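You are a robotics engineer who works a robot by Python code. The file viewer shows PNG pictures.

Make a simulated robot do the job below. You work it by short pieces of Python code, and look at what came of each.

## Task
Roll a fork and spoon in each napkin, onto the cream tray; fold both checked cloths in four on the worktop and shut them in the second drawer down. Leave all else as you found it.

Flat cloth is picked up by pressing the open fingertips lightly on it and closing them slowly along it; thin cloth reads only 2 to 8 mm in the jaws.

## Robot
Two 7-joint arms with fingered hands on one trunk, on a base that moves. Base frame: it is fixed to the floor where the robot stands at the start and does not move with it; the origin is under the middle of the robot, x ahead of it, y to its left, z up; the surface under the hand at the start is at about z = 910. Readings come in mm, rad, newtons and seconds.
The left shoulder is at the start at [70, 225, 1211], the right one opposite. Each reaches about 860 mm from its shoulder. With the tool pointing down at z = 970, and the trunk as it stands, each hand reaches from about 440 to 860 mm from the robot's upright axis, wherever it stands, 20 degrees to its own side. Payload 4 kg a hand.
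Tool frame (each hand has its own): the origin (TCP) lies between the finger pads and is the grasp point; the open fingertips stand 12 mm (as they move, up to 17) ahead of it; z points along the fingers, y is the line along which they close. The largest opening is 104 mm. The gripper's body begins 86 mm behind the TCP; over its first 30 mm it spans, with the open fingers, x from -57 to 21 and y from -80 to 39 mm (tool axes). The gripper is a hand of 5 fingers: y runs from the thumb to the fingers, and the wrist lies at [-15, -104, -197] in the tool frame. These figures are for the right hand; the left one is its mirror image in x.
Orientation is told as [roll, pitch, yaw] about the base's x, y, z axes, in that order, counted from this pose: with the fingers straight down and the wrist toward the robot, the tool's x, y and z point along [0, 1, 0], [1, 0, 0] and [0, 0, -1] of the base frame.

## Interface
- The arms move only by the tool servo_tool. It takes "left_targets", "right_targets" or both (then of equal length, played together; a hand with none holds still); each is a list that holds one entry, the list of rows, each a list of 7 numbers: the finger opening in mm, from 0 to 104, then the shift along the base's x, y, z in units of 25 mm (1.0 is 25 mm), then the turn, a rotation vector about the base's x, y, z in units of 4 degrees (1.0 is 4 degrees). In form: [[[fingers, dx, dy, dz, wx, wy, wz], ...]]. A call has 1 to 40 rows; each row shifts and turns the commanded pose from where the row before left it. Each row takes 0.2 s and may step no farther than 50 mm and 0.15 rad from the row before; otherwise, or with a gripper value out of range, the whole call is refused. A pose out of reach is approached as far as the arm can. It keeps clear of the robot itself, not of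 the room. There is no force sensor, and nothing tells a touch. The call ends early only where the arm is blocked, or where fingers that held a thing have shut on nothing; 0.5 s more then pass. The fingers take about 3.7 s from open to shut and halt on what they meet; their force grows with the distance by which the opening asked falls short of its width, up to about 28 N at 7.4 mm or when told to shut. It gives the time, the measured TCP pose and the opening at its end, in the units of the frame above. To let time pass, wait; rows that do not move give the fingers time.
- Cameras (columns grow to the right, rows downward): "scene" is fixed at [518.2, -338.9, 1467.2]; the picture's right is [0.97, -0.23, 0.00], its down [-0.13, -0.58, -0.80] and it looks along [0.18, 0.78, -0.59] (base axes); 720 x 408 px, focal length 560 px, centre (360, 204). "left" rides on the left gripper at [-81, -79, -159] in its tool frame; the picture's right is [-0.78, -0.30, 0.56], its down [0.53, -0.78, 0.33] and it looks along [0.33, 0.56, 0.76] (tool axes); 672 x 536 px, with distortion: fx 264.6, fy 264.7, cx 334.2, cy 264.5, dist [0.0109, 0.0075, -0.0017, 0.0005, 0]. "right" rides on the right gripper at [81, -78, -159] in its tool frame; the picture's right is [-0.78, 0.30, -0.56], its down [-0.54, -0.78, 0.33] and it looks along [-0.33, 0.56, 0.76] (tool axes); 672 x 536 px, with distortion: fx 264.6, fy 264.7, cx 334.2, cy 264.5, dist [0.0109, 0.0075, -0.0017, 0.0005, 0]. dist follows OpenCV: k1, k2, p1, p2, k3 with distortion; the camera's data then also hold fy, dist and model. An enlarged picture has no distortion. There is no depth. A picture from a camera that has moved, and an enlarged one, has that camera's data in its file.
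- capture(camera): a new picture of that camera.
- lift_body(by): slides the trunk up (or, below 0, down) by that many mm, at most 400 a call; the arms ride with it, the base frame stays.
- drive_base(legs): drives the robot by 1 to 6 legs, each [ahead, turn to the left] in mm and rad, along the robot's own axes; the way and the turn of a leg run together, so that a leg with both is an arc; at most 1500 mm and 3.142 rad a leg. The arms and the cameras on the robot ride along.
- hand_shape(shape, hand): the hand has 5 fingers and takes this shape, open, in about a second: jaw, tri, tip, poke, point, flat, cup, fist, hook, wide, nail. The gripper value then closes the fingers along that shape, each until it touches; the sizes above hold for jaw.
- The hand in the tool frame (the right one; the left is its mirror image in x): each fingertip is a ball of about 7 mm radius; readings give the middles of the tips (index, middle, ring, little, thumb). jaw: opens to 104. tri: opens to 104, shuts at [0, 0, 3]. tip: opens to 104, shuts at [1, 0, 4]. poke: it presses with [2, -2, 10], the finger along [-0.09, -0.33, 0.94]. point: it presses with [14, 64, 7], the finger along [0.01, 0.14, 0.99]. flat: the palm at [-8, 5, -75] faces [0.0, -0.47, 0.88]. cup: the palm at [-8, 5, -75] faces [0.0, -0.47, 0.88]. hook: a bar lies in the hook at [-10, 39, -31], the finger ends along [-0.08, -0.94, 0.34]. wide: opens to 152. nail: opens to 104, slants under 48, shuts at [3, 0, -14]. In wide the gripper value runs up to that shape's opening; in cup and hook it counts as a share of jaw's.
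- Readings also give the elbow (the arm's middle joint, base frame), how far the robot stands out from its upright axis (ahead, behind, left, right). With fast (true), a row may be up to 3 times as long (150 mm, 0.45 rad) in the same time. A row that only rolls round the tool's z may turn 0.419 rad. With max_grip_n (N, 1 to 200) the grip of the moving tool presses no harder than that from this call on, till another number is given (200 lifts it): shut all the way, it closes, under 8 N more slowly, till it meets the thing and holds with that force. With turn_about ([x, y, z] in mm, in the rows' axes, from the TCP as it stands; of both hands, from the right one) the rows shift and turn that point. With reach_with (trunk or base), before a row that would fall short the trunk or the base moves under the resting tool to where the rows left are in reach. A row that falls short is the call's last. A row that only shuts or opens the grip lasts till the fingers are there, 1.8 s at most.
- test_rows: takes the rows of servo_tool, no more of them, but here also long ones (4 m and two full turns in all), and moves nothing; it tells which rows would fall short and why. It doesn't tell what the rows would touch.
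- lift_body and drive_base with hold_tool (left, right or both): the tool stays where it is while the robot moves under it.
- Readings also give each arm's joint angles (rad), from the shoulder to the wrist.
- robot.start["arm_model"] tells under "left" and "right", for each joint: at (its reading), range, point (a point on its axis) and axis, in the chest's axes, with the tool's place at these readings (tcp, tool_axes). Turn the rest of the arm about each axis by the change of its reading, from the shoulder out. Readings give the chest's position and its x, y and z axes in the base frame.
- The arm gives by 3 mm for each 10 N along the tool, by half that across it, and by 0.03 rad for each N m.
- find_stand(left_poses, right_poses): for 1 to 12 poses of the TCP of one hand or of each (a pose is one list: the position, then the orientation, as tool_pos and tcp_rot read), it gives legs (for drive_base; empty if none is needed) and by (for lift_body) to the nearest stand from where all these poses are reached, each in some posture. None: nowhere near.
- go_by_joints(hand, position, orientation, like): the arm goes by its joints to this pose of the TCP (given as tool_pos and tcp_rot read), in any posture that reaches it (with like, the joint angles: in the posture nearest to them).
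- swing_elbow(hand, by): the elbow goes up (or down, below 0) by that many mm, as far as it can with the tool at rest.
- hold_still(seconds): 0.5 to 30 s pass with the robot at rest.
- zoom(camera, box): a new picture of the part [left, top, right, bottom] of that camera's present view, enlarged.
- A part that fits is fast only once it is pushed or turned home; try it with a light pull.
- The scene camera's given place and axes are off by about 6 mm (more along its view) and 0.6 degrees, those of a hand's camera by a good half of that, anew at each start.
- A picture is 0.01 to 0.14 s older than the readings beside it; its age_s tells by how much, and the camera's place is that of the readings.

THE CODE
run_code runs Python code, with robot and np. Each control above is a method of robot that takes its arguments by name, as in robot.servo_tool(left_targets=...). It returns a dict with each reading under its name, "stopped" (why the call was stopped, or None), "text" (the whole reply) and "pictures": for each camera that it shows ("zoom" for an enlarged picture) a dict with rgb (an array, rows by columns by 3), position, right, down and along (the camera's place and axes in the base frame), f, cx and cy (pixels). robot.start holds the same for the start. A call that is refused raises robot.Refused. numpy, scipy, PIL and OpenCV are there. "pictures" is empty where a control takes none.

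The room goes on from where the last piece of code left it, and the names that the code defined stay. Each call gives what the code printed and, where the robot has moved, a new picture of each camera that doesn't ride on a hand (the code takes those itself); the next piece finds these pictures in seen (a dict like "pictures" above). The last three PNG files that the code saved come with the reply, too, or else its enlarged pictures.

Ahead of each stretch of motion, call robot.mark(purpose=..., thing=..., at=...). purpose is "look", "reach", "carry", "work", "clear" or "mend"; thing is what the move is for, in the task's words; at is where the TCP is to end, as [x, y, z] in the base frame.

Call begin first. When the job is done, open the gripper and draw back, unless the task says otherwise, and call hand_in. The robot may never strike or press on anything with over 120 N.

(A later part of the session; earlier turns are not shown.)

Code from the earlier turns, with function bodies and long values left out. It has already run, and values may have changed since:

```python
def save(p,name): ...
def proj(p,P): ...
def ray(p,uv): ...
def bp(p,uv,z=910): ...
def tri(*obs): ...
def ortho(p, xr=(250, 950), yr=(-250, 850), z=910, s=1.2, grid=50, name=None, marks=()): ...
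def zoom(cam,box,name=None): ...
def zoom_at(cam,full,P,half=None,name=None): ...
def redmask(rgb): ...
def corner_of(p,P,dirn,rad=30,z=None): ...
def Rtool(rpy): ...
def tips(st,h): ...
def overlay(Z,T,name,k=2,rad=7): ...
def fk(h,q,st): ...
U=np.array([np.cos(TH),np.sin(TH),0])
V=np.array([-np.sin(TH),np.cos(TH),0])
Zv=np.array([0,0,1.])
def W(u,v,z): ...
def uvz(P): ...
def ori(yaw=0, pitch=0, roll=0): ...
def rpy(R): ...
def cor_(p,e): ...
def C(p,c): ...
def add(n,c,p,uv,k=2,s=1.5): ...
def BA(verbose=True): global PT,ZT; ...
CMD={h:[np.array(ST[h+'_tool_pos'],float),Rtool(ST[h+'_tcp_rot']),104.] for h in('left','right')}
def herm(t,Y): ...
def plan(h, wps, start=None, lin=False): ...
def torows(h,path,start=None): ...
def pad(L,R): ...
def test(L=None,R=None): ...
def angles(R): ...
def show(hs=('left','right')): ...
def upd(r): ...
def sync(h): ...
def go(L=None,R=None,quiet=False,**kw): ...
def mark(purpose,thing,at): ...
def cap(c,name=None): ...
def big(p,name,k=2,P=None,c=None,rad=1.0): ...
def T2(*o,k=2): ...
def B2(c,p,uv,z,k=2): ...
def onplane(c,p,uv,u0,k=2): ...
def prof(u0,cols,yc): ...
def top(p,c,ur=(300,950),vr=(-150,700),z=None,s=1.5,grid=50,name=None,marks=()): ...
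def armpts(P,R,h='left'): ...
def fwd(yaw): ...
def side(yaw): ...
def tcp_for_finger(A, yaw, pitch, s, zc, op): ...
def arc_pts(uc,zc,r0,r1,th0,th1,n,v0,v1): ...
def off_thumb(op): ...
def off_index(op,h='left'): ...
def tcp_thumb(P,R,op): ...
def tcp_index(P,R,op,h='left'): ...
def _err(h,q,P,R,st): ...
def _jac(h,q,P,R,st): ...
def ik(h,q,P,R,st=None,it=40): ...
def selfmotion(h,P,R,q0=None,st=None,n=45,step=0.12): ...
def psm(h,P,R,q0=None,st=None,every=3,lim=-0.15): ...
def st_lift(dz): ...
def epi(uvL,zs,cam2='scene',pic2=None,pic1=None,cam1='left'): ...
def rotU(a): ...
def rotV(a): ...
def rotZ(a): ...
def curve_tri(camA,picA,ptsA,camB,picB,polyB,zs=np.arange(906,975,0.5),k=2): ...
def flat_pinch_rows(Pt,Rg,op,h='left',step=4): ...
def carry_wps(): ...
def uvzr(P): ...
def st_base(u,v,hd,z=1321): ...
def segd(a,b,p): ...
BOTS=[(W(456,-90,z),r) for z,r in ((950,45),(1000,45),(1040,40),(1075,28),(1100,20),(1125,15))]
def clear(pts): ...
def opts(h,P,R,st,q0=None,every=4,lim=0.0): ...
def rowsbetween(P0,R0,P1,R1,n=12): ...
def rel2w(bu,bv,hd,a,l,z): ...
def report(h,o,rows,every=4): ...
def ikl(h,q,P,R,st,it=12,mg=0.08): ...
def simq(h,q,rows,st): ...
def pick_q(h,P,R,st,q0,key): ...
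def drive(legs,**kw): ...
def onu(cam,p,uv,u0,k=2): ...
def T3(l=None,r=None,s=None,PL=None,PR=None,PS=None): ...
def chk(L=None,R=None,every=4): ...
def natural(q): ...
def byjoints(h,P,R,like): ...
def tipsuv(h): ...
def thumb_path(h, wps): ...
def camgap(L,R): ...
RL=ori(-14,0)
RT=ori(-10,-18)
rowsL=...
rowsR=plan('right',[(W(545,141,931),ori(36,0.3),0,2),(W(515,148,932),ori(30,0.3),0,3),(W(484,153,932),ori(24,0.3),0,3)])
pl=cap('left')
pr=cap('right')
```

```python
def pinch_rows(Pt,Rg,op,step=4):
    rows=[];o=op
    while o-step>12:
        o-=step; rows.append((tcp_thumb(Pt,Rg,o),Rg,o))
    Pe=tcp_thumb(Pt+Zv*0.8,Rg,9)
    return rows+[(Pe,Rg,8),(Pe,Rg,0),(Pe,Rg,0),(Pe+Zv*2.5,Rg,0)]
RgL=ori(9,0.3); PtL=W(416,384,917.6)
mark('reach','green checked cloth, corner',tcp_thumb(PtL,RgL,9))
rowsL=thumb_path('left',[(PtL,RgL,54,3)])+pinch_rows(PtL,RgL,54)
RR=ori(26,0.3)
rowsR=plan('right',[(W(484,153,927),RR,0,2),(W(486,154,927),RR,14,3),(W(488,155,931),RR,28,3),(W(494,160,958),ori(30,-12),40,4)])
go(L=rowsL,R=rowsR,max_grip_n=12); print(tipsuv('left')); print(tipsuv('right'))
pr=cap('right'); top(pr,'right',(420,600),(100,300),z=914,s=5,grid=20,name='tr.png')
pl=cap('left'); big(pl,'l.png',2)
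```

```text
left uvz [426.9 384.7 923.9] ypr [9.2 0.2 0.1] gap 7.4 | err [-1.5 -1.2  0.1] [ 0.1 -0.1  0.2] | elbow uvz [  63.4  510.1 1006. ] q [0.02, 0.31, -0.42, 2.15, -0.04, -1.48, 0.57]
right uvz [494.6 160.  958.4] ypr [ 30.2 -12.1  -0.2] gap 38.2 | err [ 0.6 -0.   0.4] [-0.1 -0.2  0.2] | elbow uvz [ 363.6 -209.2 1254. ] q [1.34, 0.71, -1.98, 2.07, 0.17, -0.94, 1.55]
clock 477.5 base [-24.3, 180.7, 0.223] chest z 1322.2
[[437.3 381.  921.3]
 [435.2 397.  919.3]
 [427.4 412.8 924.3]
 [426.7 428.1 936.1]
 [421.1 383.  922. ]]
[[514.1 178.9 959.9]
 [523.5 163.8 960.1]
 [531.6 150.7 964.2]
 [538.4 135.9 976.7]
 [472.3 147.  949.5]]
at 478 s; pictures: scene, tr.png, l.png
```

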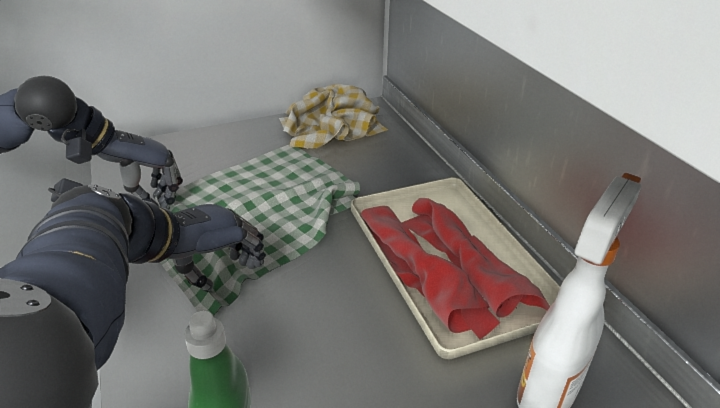

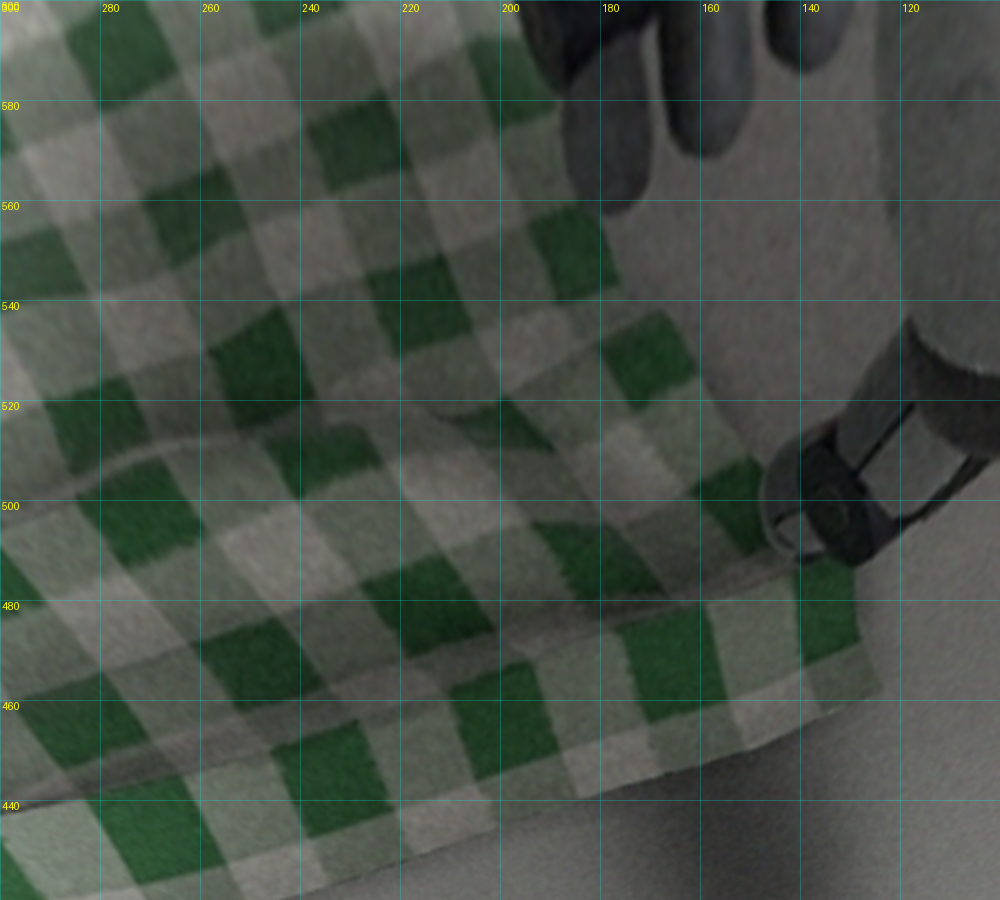

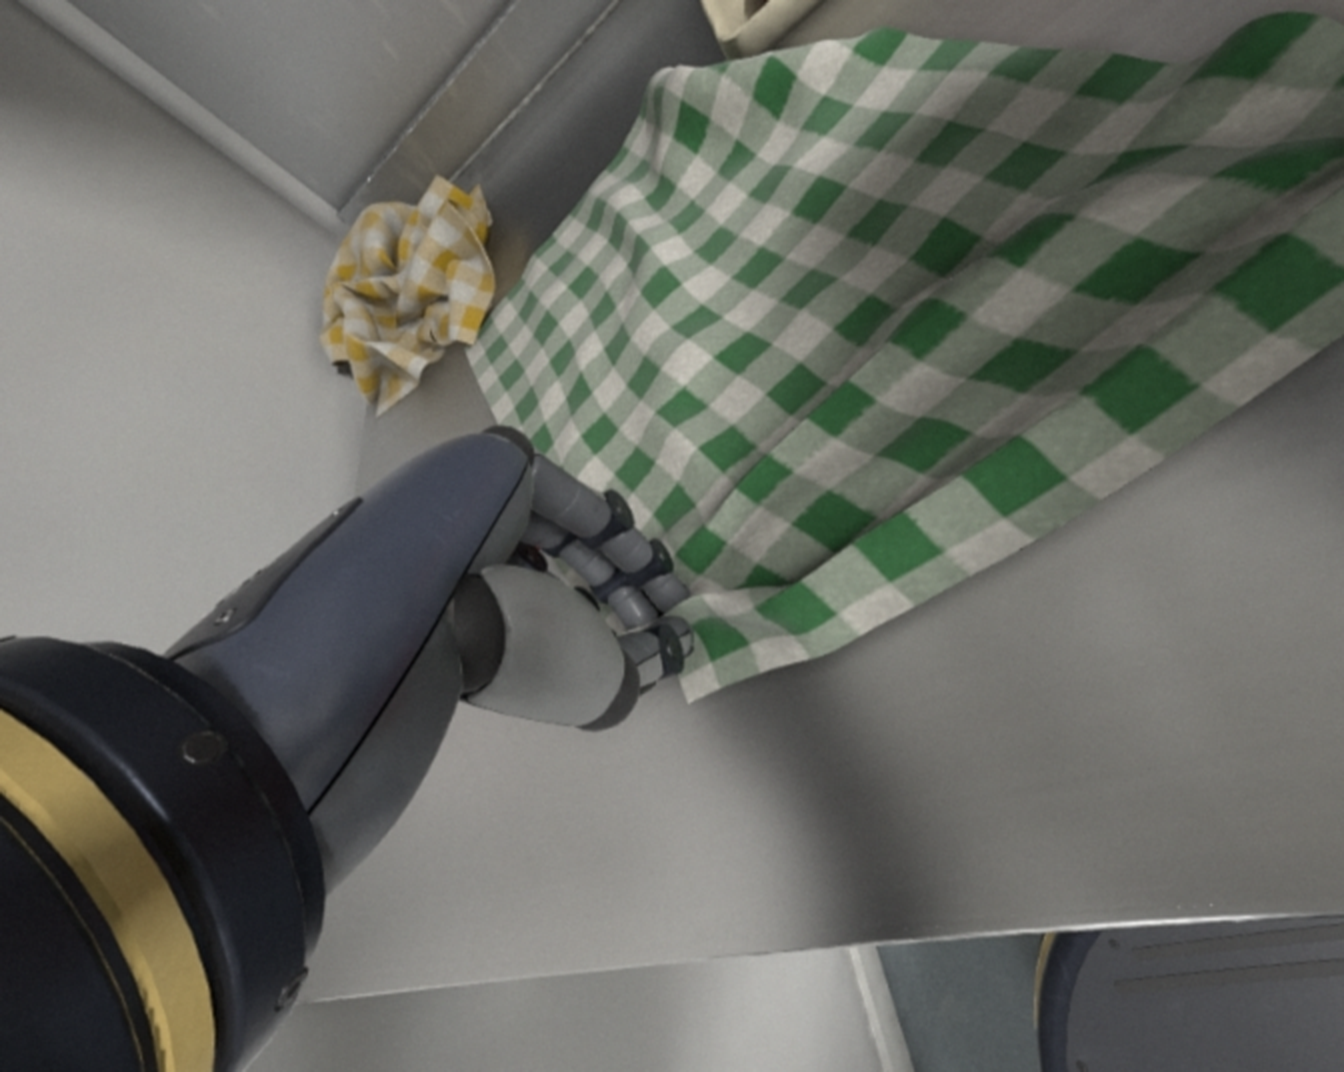

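```python
RgR=ori(28,0.3); PtR=W(465,149,917.6); op=46
mark('reach','green checked cloth, corner',tcp_thumb(PtR,RgR,9))
rowsR=thumb_path('right',[(W(465,149,928),ori(28,-3),op,3),(PtR,RgR,op,2),(PtR,RgR,op,1)])+pinch_rows(PtR,RgR,op)
chk(R=rowsR,every=6)
go(R=rowsR,max_grip_n=12); print(tipsuv('right'))
GR=zoom('right',[230,220,430,390]); big(GR,'zr.png',2)
GL=zoom('left',[250,230,450,400]); big(GL,'zl.png',2)
```

```text
right
  tcp [492. 164. 920.] elb [ 384. -174. 1259.] wr [ 408.  102. 1118.] q [ 1.4  0.6 -2.   1.9  0.5 -0.9  1.5] m 0.55 j3 e 0.000 gaps [ 41. 496. 291.]
  tcp [482. 158. 921.] elb [ 381. -181. 1258.] wr [ 398.   96. 1118.] q [ 1.4  0.6 -2.   2.   0.5 -0.9  1.5] m 0.55 j3 e 0.000 gaps [ 43. 502. 290.]
  tcp [476. 155. 924.] elb [ 379. -185. 1259.] wr [ 392.   93. 1122.] q [ 1.4  0.6 -2.   2.   0.4 -0.9  1.5] m 0.52 j4 e 0.000 gaps [ 46. 505. 291.]
right uvz [476.5 154.3 924.3] ypr [28.3  0.3 -0.1] gap 9.9 | err [ 0.4 -0.6  0.5] [-0.1 -0.1  0.3] | elbow uvz [ 377.6 -186.8 1259. ] q [1.37, 0.63, -2.02, 1.99, 0.45, -0.95, 1.46]
clock 481.8 base [-24.3, 180.7, 0.223] chest z 1321.6
[[482.2 163.5 921.3]
 [491.  149.4 921.3]
 [494.8 133.7 923.7]
 [504.8 120.5 937.1]
 [471.8 152.1 923.9]]
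at 482 s; pictures: scene, zr.png, zl.png
```

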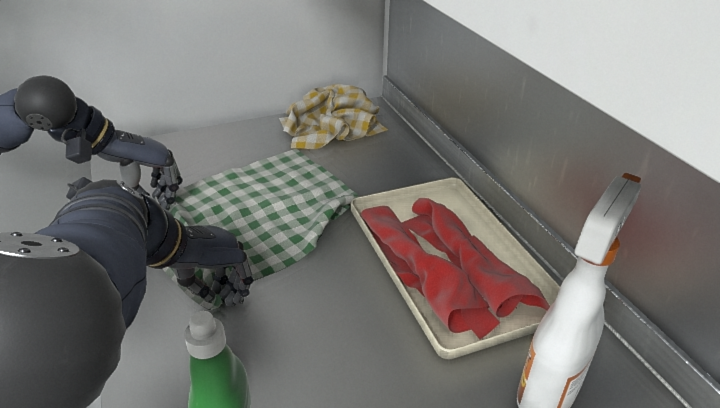

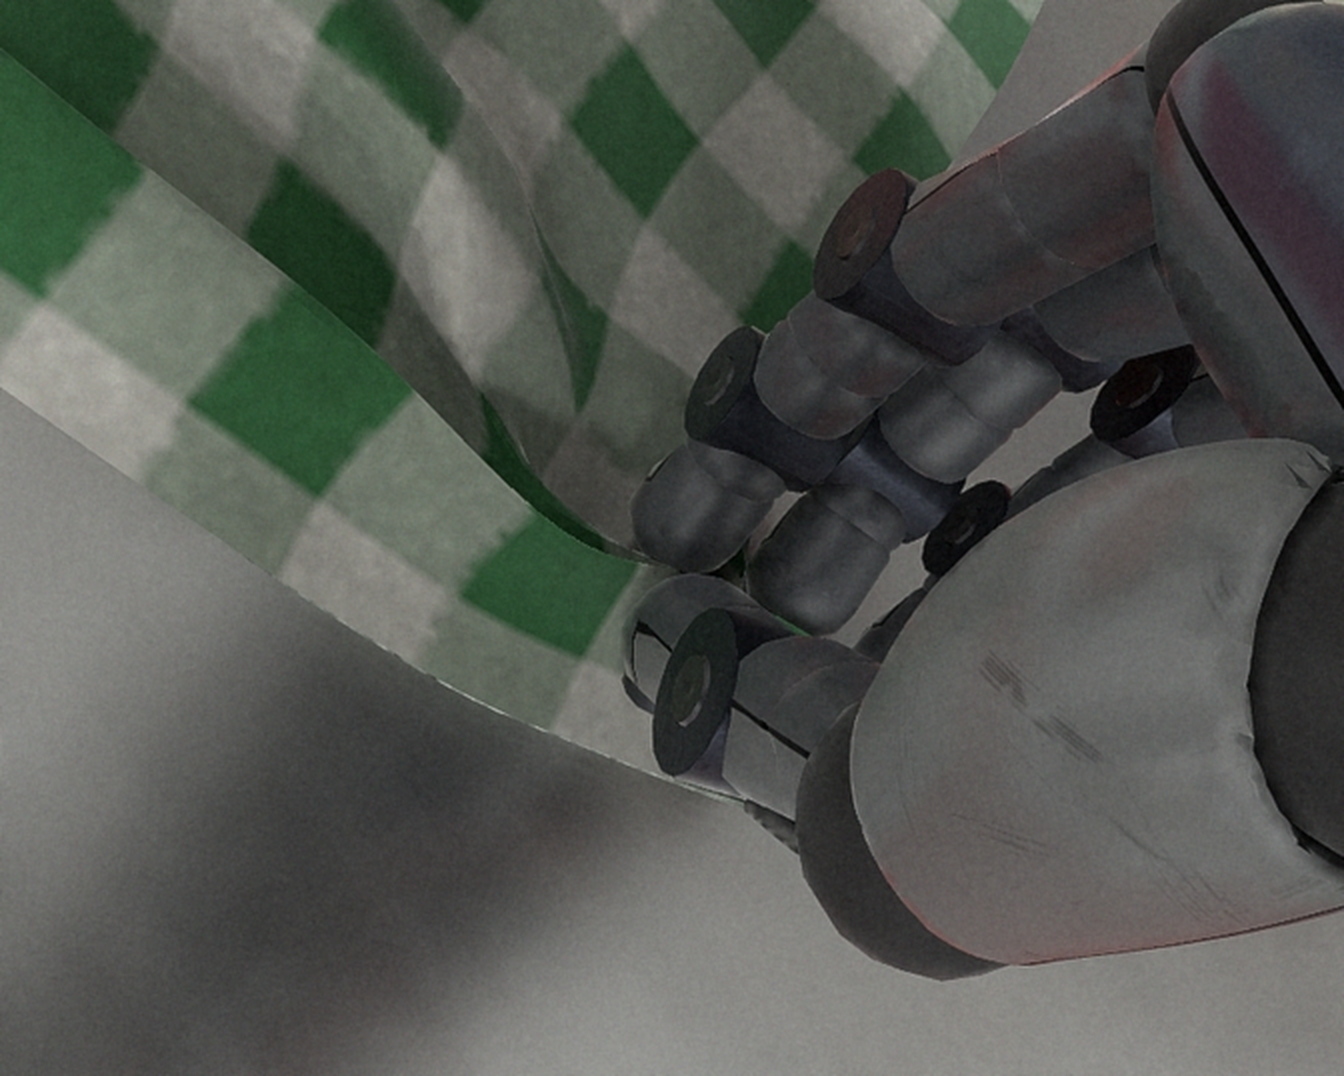

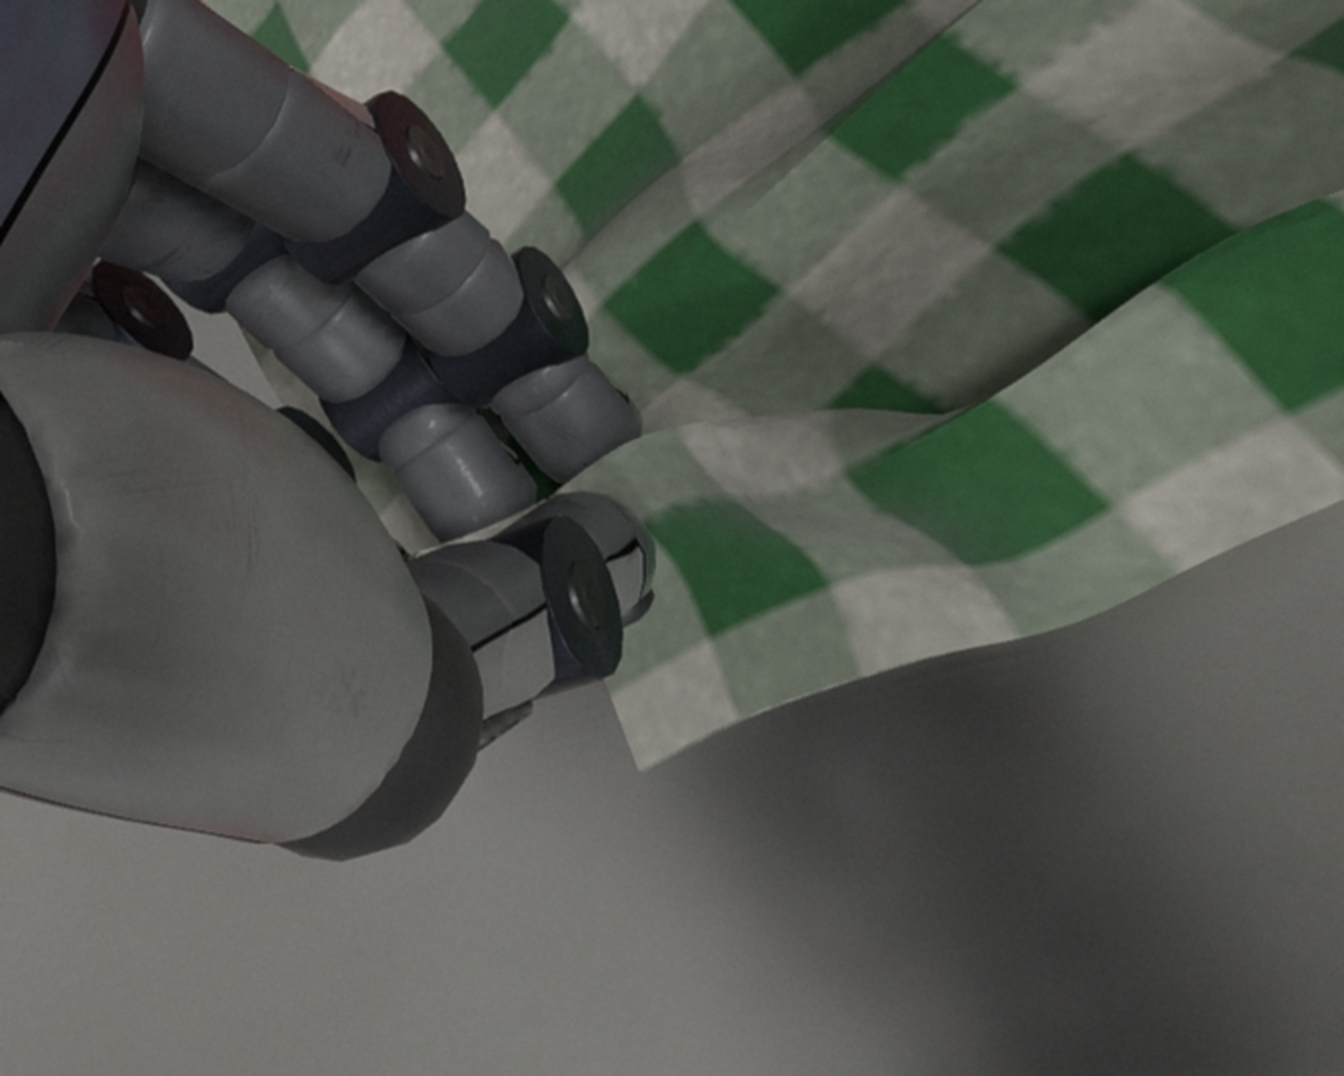

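```python
def pair(wps,dL,dR,lin=False):
    # wps: (u,v,z,phi,pitch,spacing,rows) of the middle between the hands
    PL_,RL_,_=CMD['left'];PR_,RR_,_=CMD['right']
    a=uvzr(PL_);b=uvzr(PR_);d=a-b
    y0=[(a[0]+b[0])/2,(a[1]+b[1])/2,(a[2]+b[2])/2,np.degrees(np.arctan2(-d[0],d[1])),angles(RL_)[1],np.hypot(d[0],d[1]),d[2],angles(RL_)[0],angles(RR_)[0],angles(RR_)[1]]
    t=[0];Y=[y0]
    for w in wps:
        t.append(t[-1]+w[6]); dz=w[7] if len(w)>7 else 0
        Y.append([w[0],w[1],w[2],w[3],w[4],w[5],dz,w[3]+dL,w[3]+dR,w[4]])
    k=np.arange(1,t[-1]+1)
    y=np.stack([np.interp(k,t,c) for c in np.array(Y).T],1) if lin else herm(t,Y)(k)
    L=[];R=[]
    for u,v,z,ph,pt,s,dz,yl,yr,ptr in y:
        l=side(ph) if side(0)@V>0 else -side(ph)
        L.append((W(u,v,z+dz/2)+l*s/2,ori(yl,pt),0.0)); R.append((W(u,v,z-dz/2)-l*s/2,ori(yr,ptr),0.0))
    return L,R
mark('work','green checked cloth',W(515,482,1300))
L_,R_=pair([(466,278,985,9,-3,235,4)],-3,16)
go(L=L_,R=R_)
pl=cap('left'); pr=cap('right'); big(pl,'l.png',2); big(pr,'r.png',2)
```

```text
left uvz [446.1 392.7 985.7] ypr [ 6.  -3.1  0.1] gap 7.1 | err [-1.5 -1.4  0.7] [ 0.1 -0.1 -0. ] | elbow uvz [  97.9  519.8 1012. ] q [0.13, 0.33, -0.38, 2.23, 0.05, -1.59, 0.5]
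right uvz [485.3 161.6 985.4] ypr [25.  -3.1 -0.1] gap 9.2 | err [ 0.9 -0.4  0.4] [-0.  -0.1 -0. ] | elbow uvz [ 380.  -191.1 1286. ] q [1.47, 0.65, -1.96, 2.09, 0.51, -1.06, 1.5]
clock 483.1 base [-24.3, 180.7, 0.223] chest z 1321.4
at 483 s; pictures: scene, l.png, r.png
```

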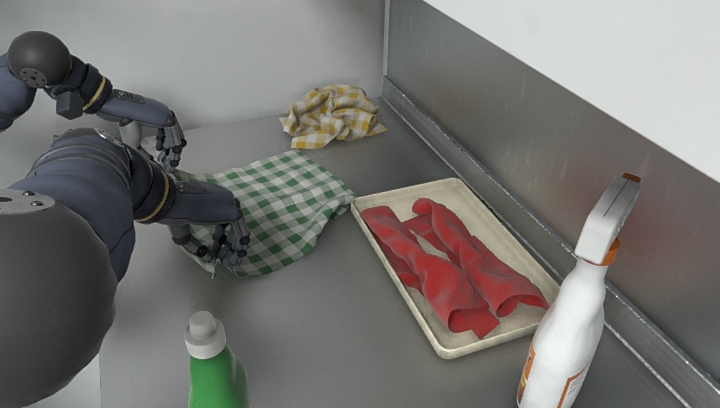

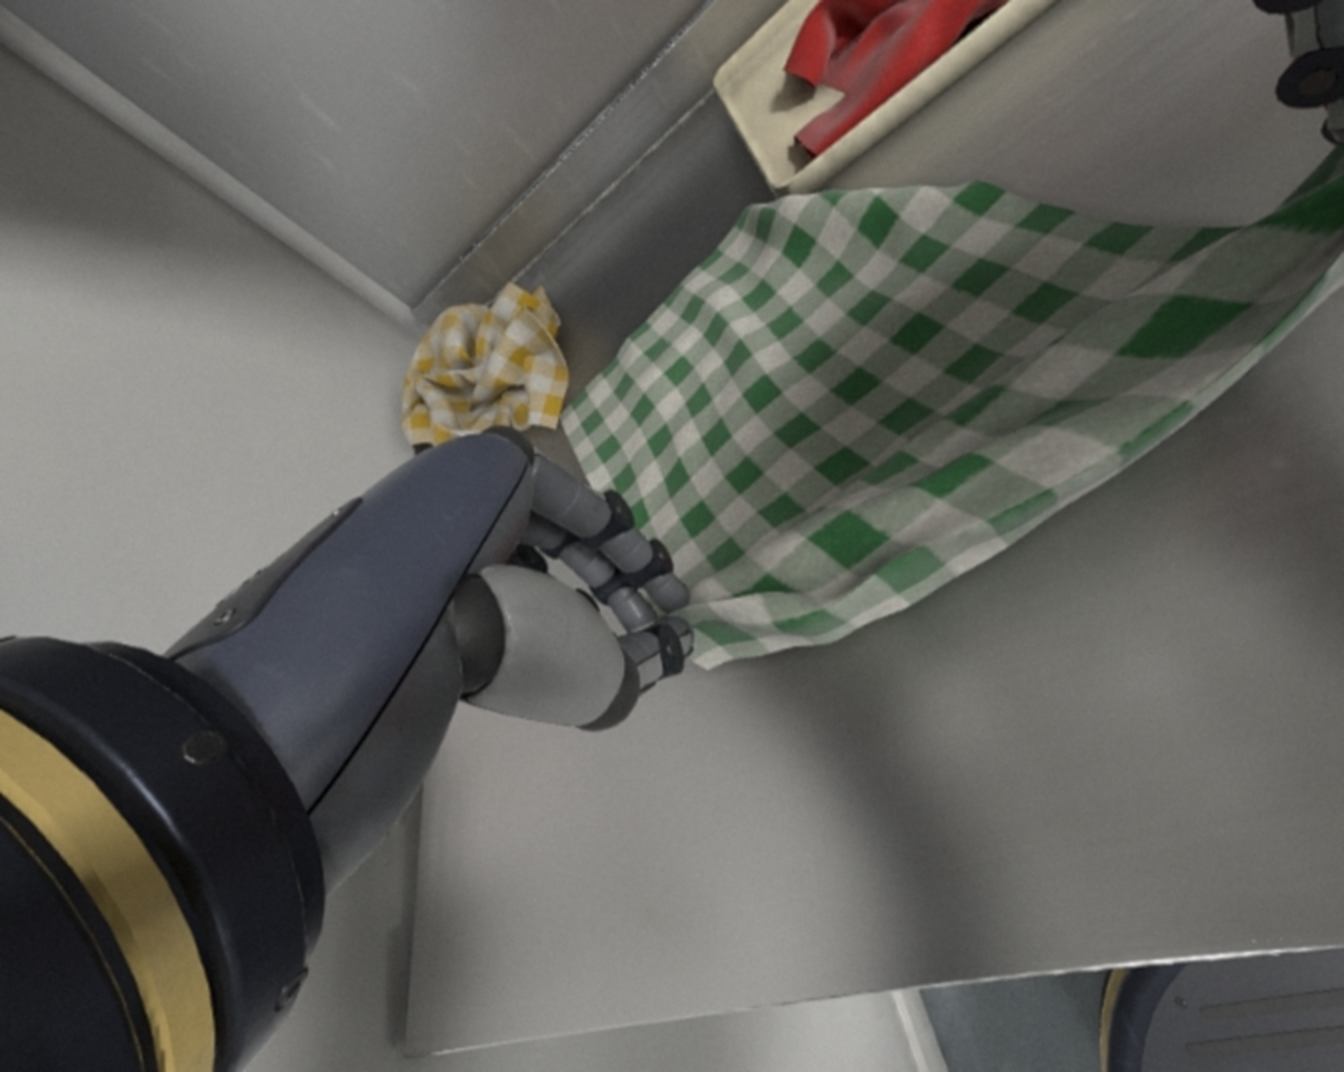

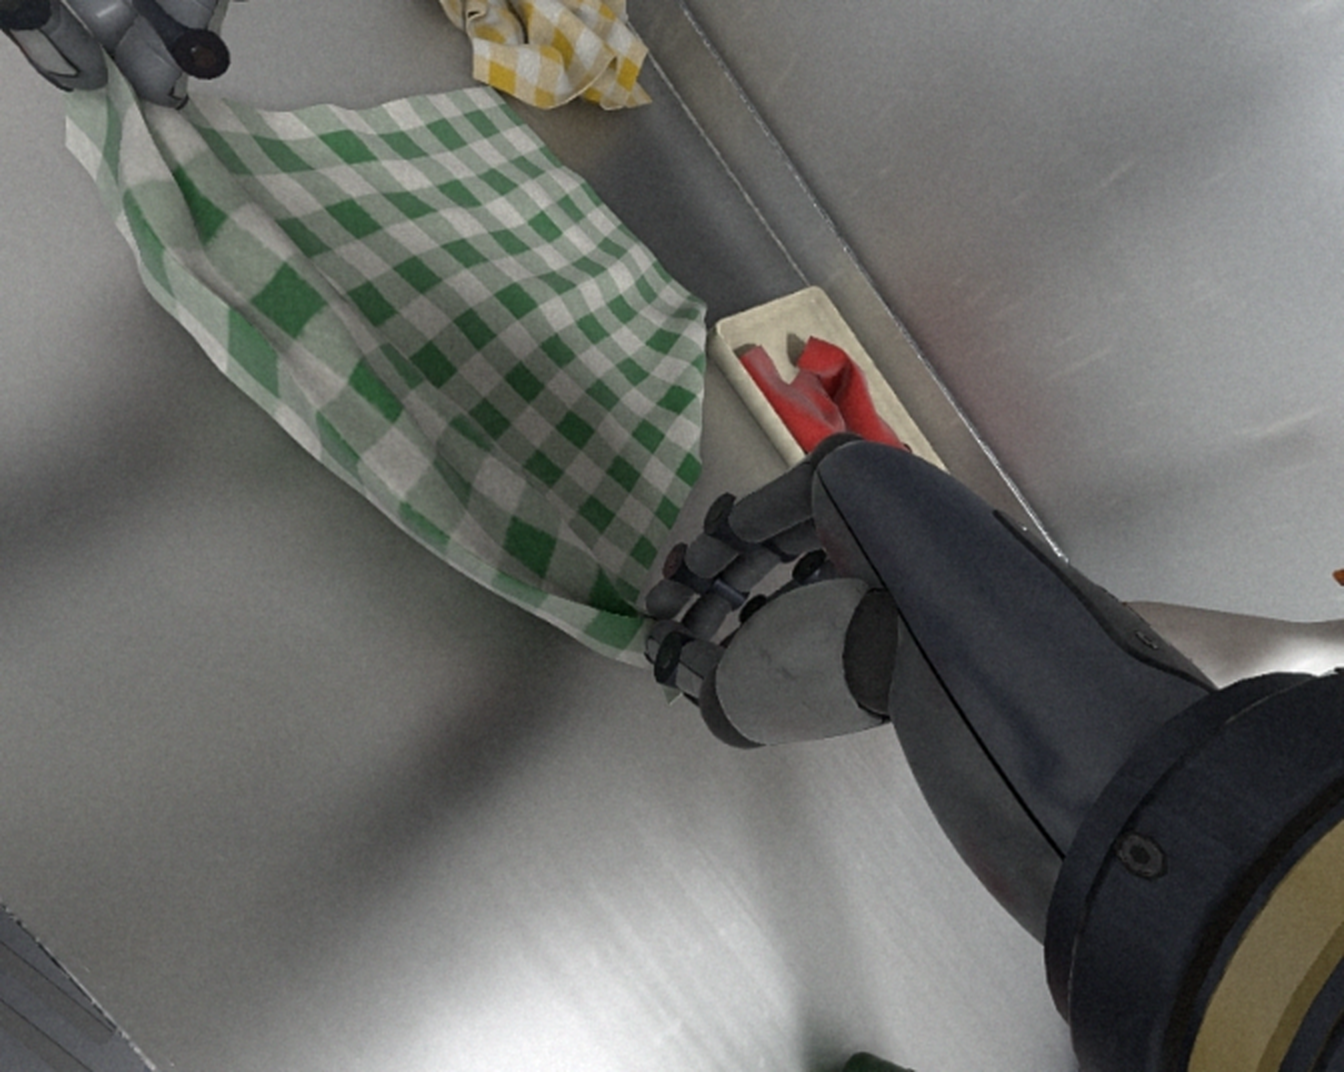

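```python
def clear(pts):
    sh,el,wr=pts[1],pts[3],pts[5]
    b=min(min(segd(el,wr,c)-45,segd(sh,el,c)-55)-r for c,r in BOTS)
    w=648-max(el@V+58,wr@V+42)
    t=el[2]-58-910 if el@U>333-58 else 999
    return b,w,t
PH=-15
wp=[(492,310,1120,0,-14,239,6),(490,345,1305,PH,-28,240,7),(484,347,1262,PH,-28,240,2),(620,310,1090,PH,-12,240,7),(560,326,1030,PH,-6,240,3),(500,342,935,PH,0,240,4)]
L_,R_=pair(wp,4,20)
chk(L_,R_,every=3); print(camgap(L_,R_))
```

```text
left
  tcp [ 467.  408. 1034.] elb [ 127.  527. 1021.] wr [ 338.  411. 1217.] q [ 0.2  0.3 -0.3  2.3  0.1 -1.6  0.5] m 0.25 j4 e 0.000 gaps [459.  63. 999.]
  tcp [ 492.  430. 1120.] elb [ 177.  540. 1045.] wr [ 342.  434. 1286.] q [ 0.4  0.4 -0.2  2.3  0.2 -1.7  0.4] m 0.21 j4 e 0.000 gaps [500.  50. 999.]
  tcp [ 508.  447. 1217.] elb [ 229.  556. 1085.] wr [ 339.  469. 1362.] q [ 0.6  0.4 -0.1  2.3  0.4 -1.8  0.3] m 0.22 j4 e 0.000 gaps [558.  34. 999.]
  tcp [ 520.  459. 1298.] elb [ 268.  567. 1129.] wr [ 342.  506. 1425.] q [ 0.8  0.4 -0.   2.2  0.7 -1.8  0.2] m 0.22 j6 e 0.000 gaps [582.  23. 999.]
  tcp [ 515.  463. 1262.] elb [ 237.  565. 1097.] wr [ 336.  513. 1387.] q [ 0.7  0.4  0.   2.3  0.7 -1.7  0.1] m 0.26 j4 e 0.000 gaps [585.  25. 999.]
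  tcp [ 569.  448. 1188.] elb [ 226.  544. 1076.] wr [ 401.  496. 1328.] q [ 0.6  0.4 -0.1  2.1  0.5 -1.5  0.1] m 0.45 j4 e 0.000 gaps [561.  46. 999.]
  tcp [ 644.  428. 1113.] elb [ 257.  516. 1088.] wr [ 499.  471. 1278.] q [ 0.7  0.3 -0.2  1.7  0.4 -1.4  0. ] m 0.62 j6 e 0.000 gaps [518.  74. 999.]
  tcp [ 614.  436. 1050.] elb [ 229.  522. 1068.] wr [ 489.  475. 1231.] q [ 0.6  0.3 -0.2  1.7  0.4 -1.4  0. ] m 0.61 j6 e 0.000 gaps [511.  68. 999.]
  tcp [552. 452. 972.] elb [ 166.  535. 1038.] wr [ 446.  488. 1165.] q [ 0.4  0.4 -0.2  1.8  0.4 -1.4  0. ] m 0.64 j6 e 0.000 gaps [507.  55. 999.]
  tcp [531. 458. 935.] elb [ 142.  538. 1030.] wr [ 431.  493. 1132.] q [ 0.3  0.4 -0.2  1.8  0.4 -1.3 -0. ] m 0.69 j6 e 0.000 gaps [505.  52. 999.]
right
  tcp [ 491.  172. 1034.] elb [ 383. -190. 1306.] wr [ 380.  108. 1217.] q [ 1.5  0.6 -1.9  2.2  0.5 -1.1  1.5] m 0.35 j4 e 0.000 gaps [103. 498. 338.]
  tcp [ 492.  190. 1120.] elb [ 388. -178. 1343.] wr [ 357.  125. 1286.] q [ 1.7  0.6 -1.8  2.3  0.6 -1.3  1.6] m 0.26 j4 e 0.000 gaps [154. 481. 375.]
  tcp [ 476.  209. 1217.] elb [ 395. -142. 1395.] wr [ 314.  157. 1362.] q [ 1.8  0.5 -1.6  2.3  0.8 -1.6  1.7] m 0.21 j4 e 0.000 gaps [210. 449. 427.]
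  tcp [ 461.  226. 1298.] elb [ 391.  -96. 1446.] wr [ 280.  193. 1425.] q [ 2.   0.3 -1.5  2.2  0.9 -1.8  1.8] m 0.18 j6 e 0.000 gaps [251. 413. 478.]
  tcp [ 453.  231. 1262.] elb [ 400.  -79. 1431.] wr [ 270.  200. 1387.] q [ 1.9  0.3 -1.6  2.3  0.8 -1.9  1.9] m 0.14 j6 e 0.000 gaps [238. 406. 463.]
  tcp [ 506.  217. 1188.] elb [ 406. -110. 1387.] wr [ 335.  186. 1328.] q [ 1.8  0.4 -1.8  2.2  0.7 -1.7  1.9] m 0.32 j4 e 0.000 gaps [198. 420. 419.]
  tcp [ 581.  196. 1113.] elb [ 406. -133. 1349.] wr [ 433.  168. 1278.] q [ 1.7  0.5 -1.8  1.9  0.7 -1.3  1.7] m 0.59 j4 e 0.000 gaps [152. 438. 381.]
  tcp [ 552.  204. 1050.] elb [ 411. -120. 1319.] wr [ 424.  178. 1231.] q [ 1.6  0.4 -1.9  1.9  0.7 -1.3  1.7] m 0.61 j4 e 0.000 gaps [122. 428. 351.]
  tcp [490. 220. 972.] elb [ 413.  -94. 1271.] wr [ 380.  196. 1165.] q [ 1.4  0.3 -1.9  1.9  0.6 -1.4  1.9] m 0.60 j4 e 0.000 gaps [ 83. 410. 303.]
  tcp [469. 226. 935.] elb [ 410.  -83. 1248.] wr [ 366.  202. 1132.] q [ 1.4  0.3 -2.   1.9  0.6 -1.4  1.9] m 0.60 j3 e 0.000 gaps [ 61. 404. 280.]
106.15253471747585
at 483 s; pictures: none, as the robot has not moved
```

```python
DL_,DR_=8,24
wp=[(492,300,1120,0,-14,239,6),(492,332,1305,PH,-28,240,7)]
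L_,R_=pair(wp,DL_,DR_)
chk(L_,R_,every=13); print(camgap(L_,R_))
print(test(L=L_,R=R_)['text'][:200])
go(L=L_,R=R_)
pl=cap('left'); pr=cap('right'); big(pl,'l.png',2); big(pr,'r.png',2)
```

```text
left
  tcp [ 523.  448. 1305.] elb [ 282.  548. 1132.] wr [ 341.  485. 1430.] q [ 0.9  0.3 -0.   2.2  0.5 -1.8  0.2] m 0.17 j6 e 0.000 gaps [567.  42. 164.]
right
  tcp [ 461.  216. 1305.] elb [ 382. -120. 1454.] wr [ 281.  172. 1430.] q [ 2.   0.4 -1.5  2.3  0.9 -1.7  1.8] m 0.22 j4 e 0.000 gaps [260. 434. 486.]
106.18919608014978
every row is in reach
every row is in reach
left fingertips at the last pose, as now bent (base frame): [[472.0, 504.0, 1307.0], [471.0, 520.0, 1307.0], [465.0, 537.0, 1307.0], [462.0, 551.0, 1319.0], [457.0, 508.0, 1302.0
left uvz [ 521.9  446.3 1306. ] ypr [ -6.9 -28.2   0. ] gap 6.2 | err [-1.2 -1.6  1. ] [ 0.  -0.2  0.1] | elbow uvz [ 282.3  551.  1133. ] q [0.85, 0.35, -0.05, 2.23, 0.54, -1.84, 0.23]
right uvz [ 461.9  215.3 1305. ] ypr [  9.4 -27.9  -0.6] gap 9.2 | err [ 1.  -0.8  0. ] [-0.5 -0.   0.1] | elbow uvz [ 381.9 -120.8 1453. ] q [2.0, 0.42, -1.53, 2.29, 0.91, -1.74, 1.75]
clock 486.4 base [-24.3, 180.7, 0.223] chest z 1321.6
at 487 s; pictures: scene, l.png, r.png
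```

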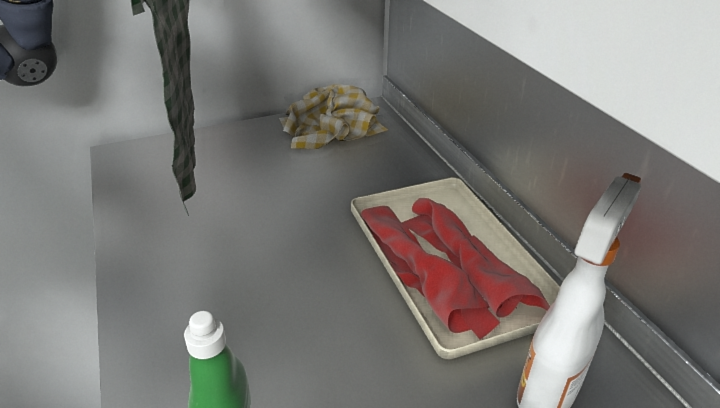

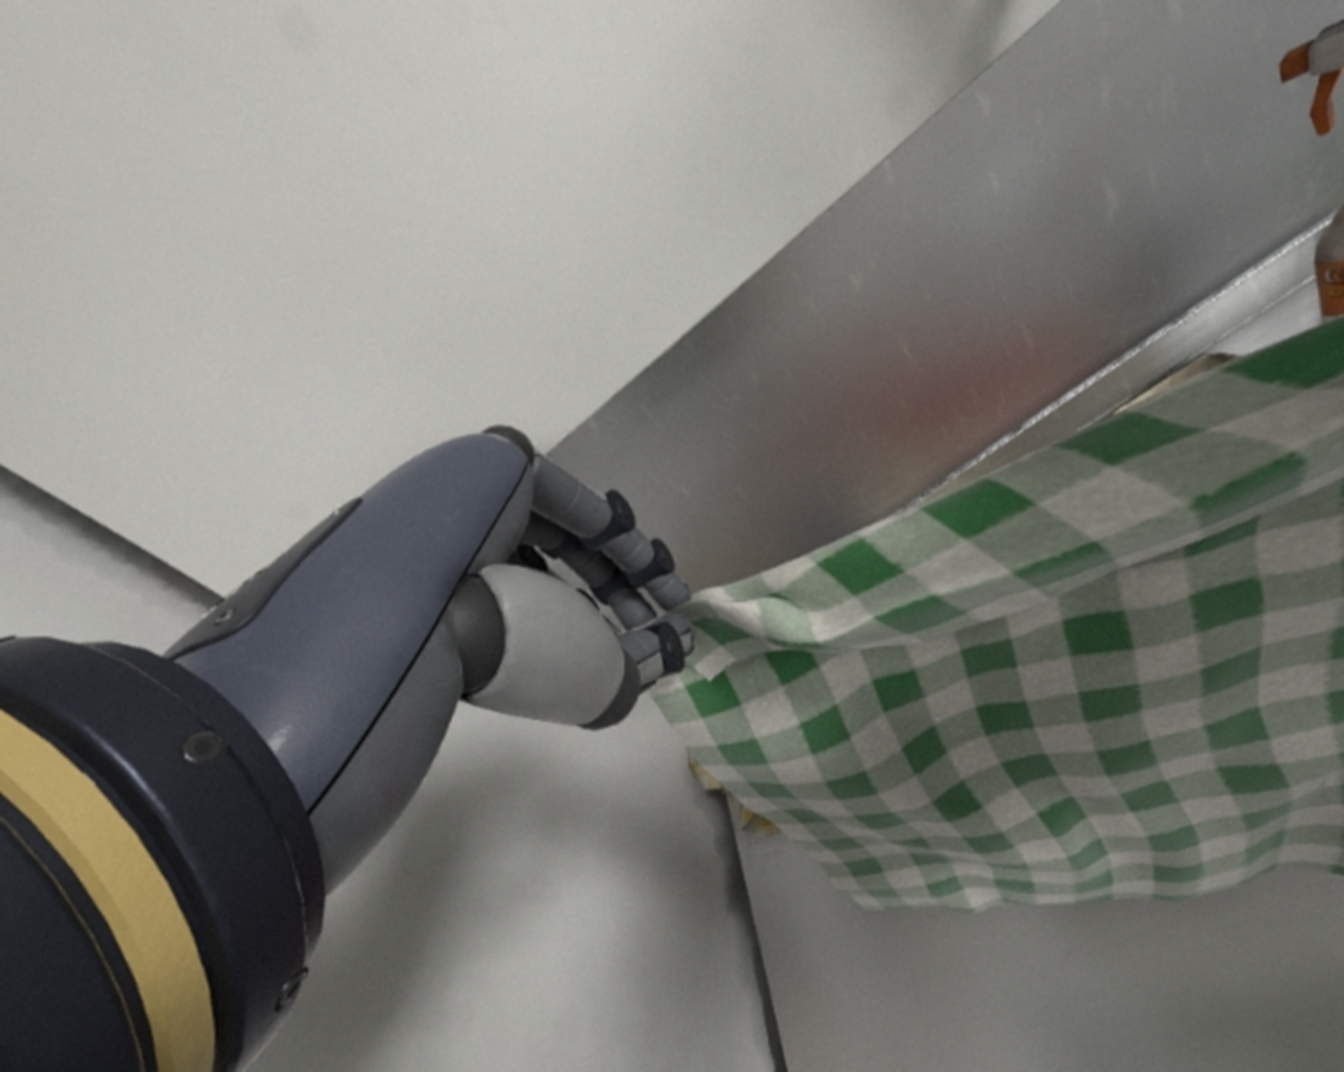

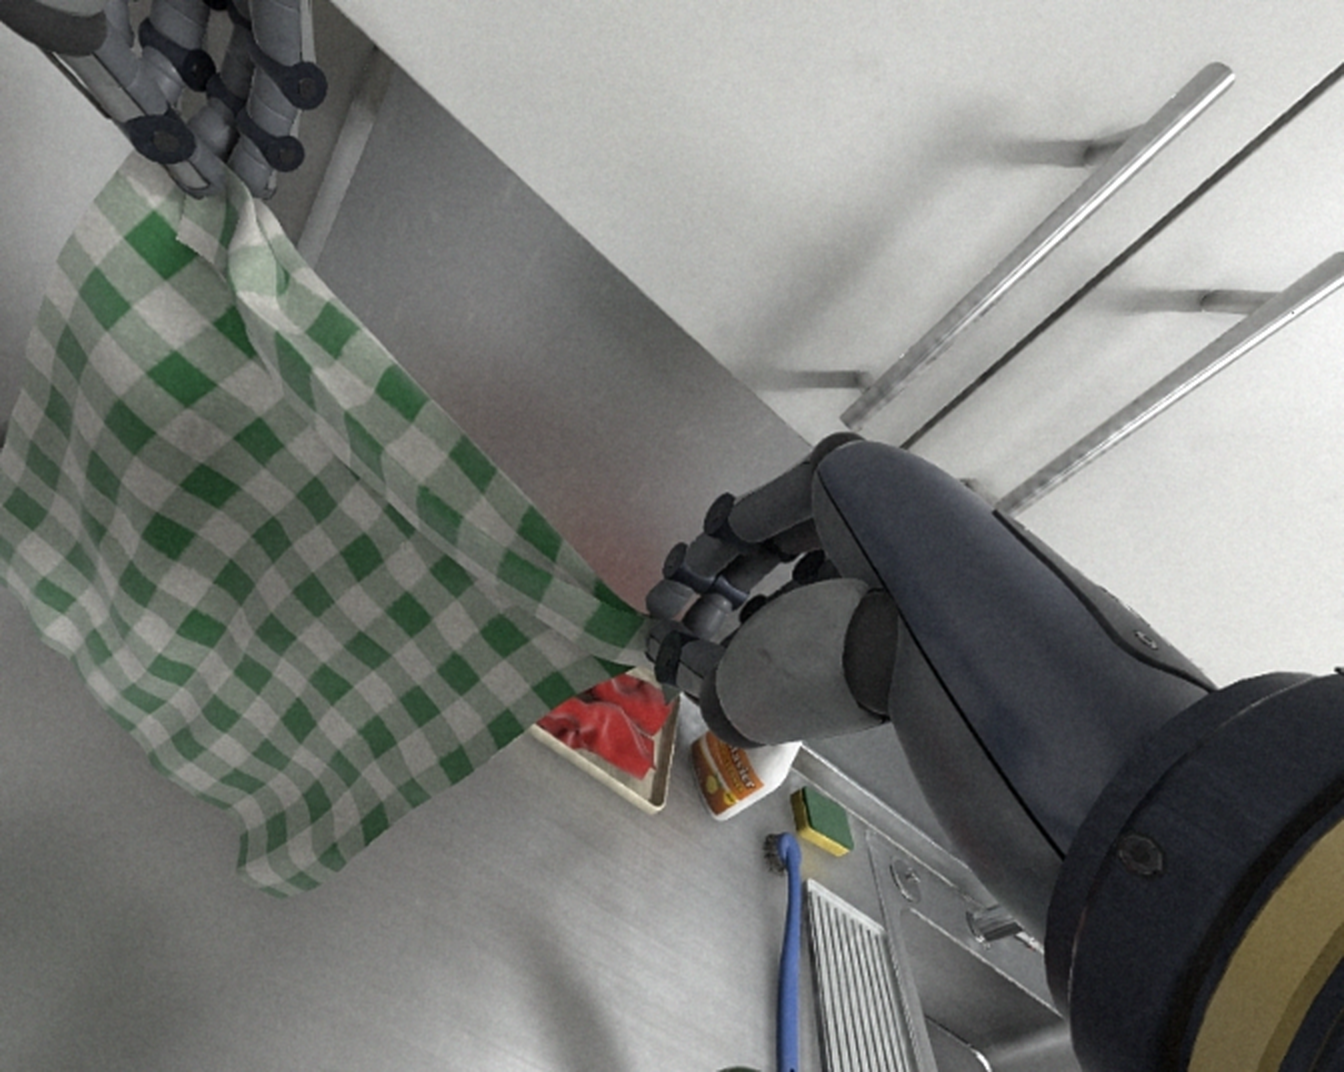

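```python
GS=zoom('scene',[110,90,290,240]); big(GS,'zs.png',2)
GR=zoom('right',[0,250,250,470]); big(GR,'zr.png',2)
GL=zoom('left',[390,350,672,500]); big(GL,'zl.png',2)
```

```text
at 489 s; pictures: zs.png, zr.png, zl.png
```

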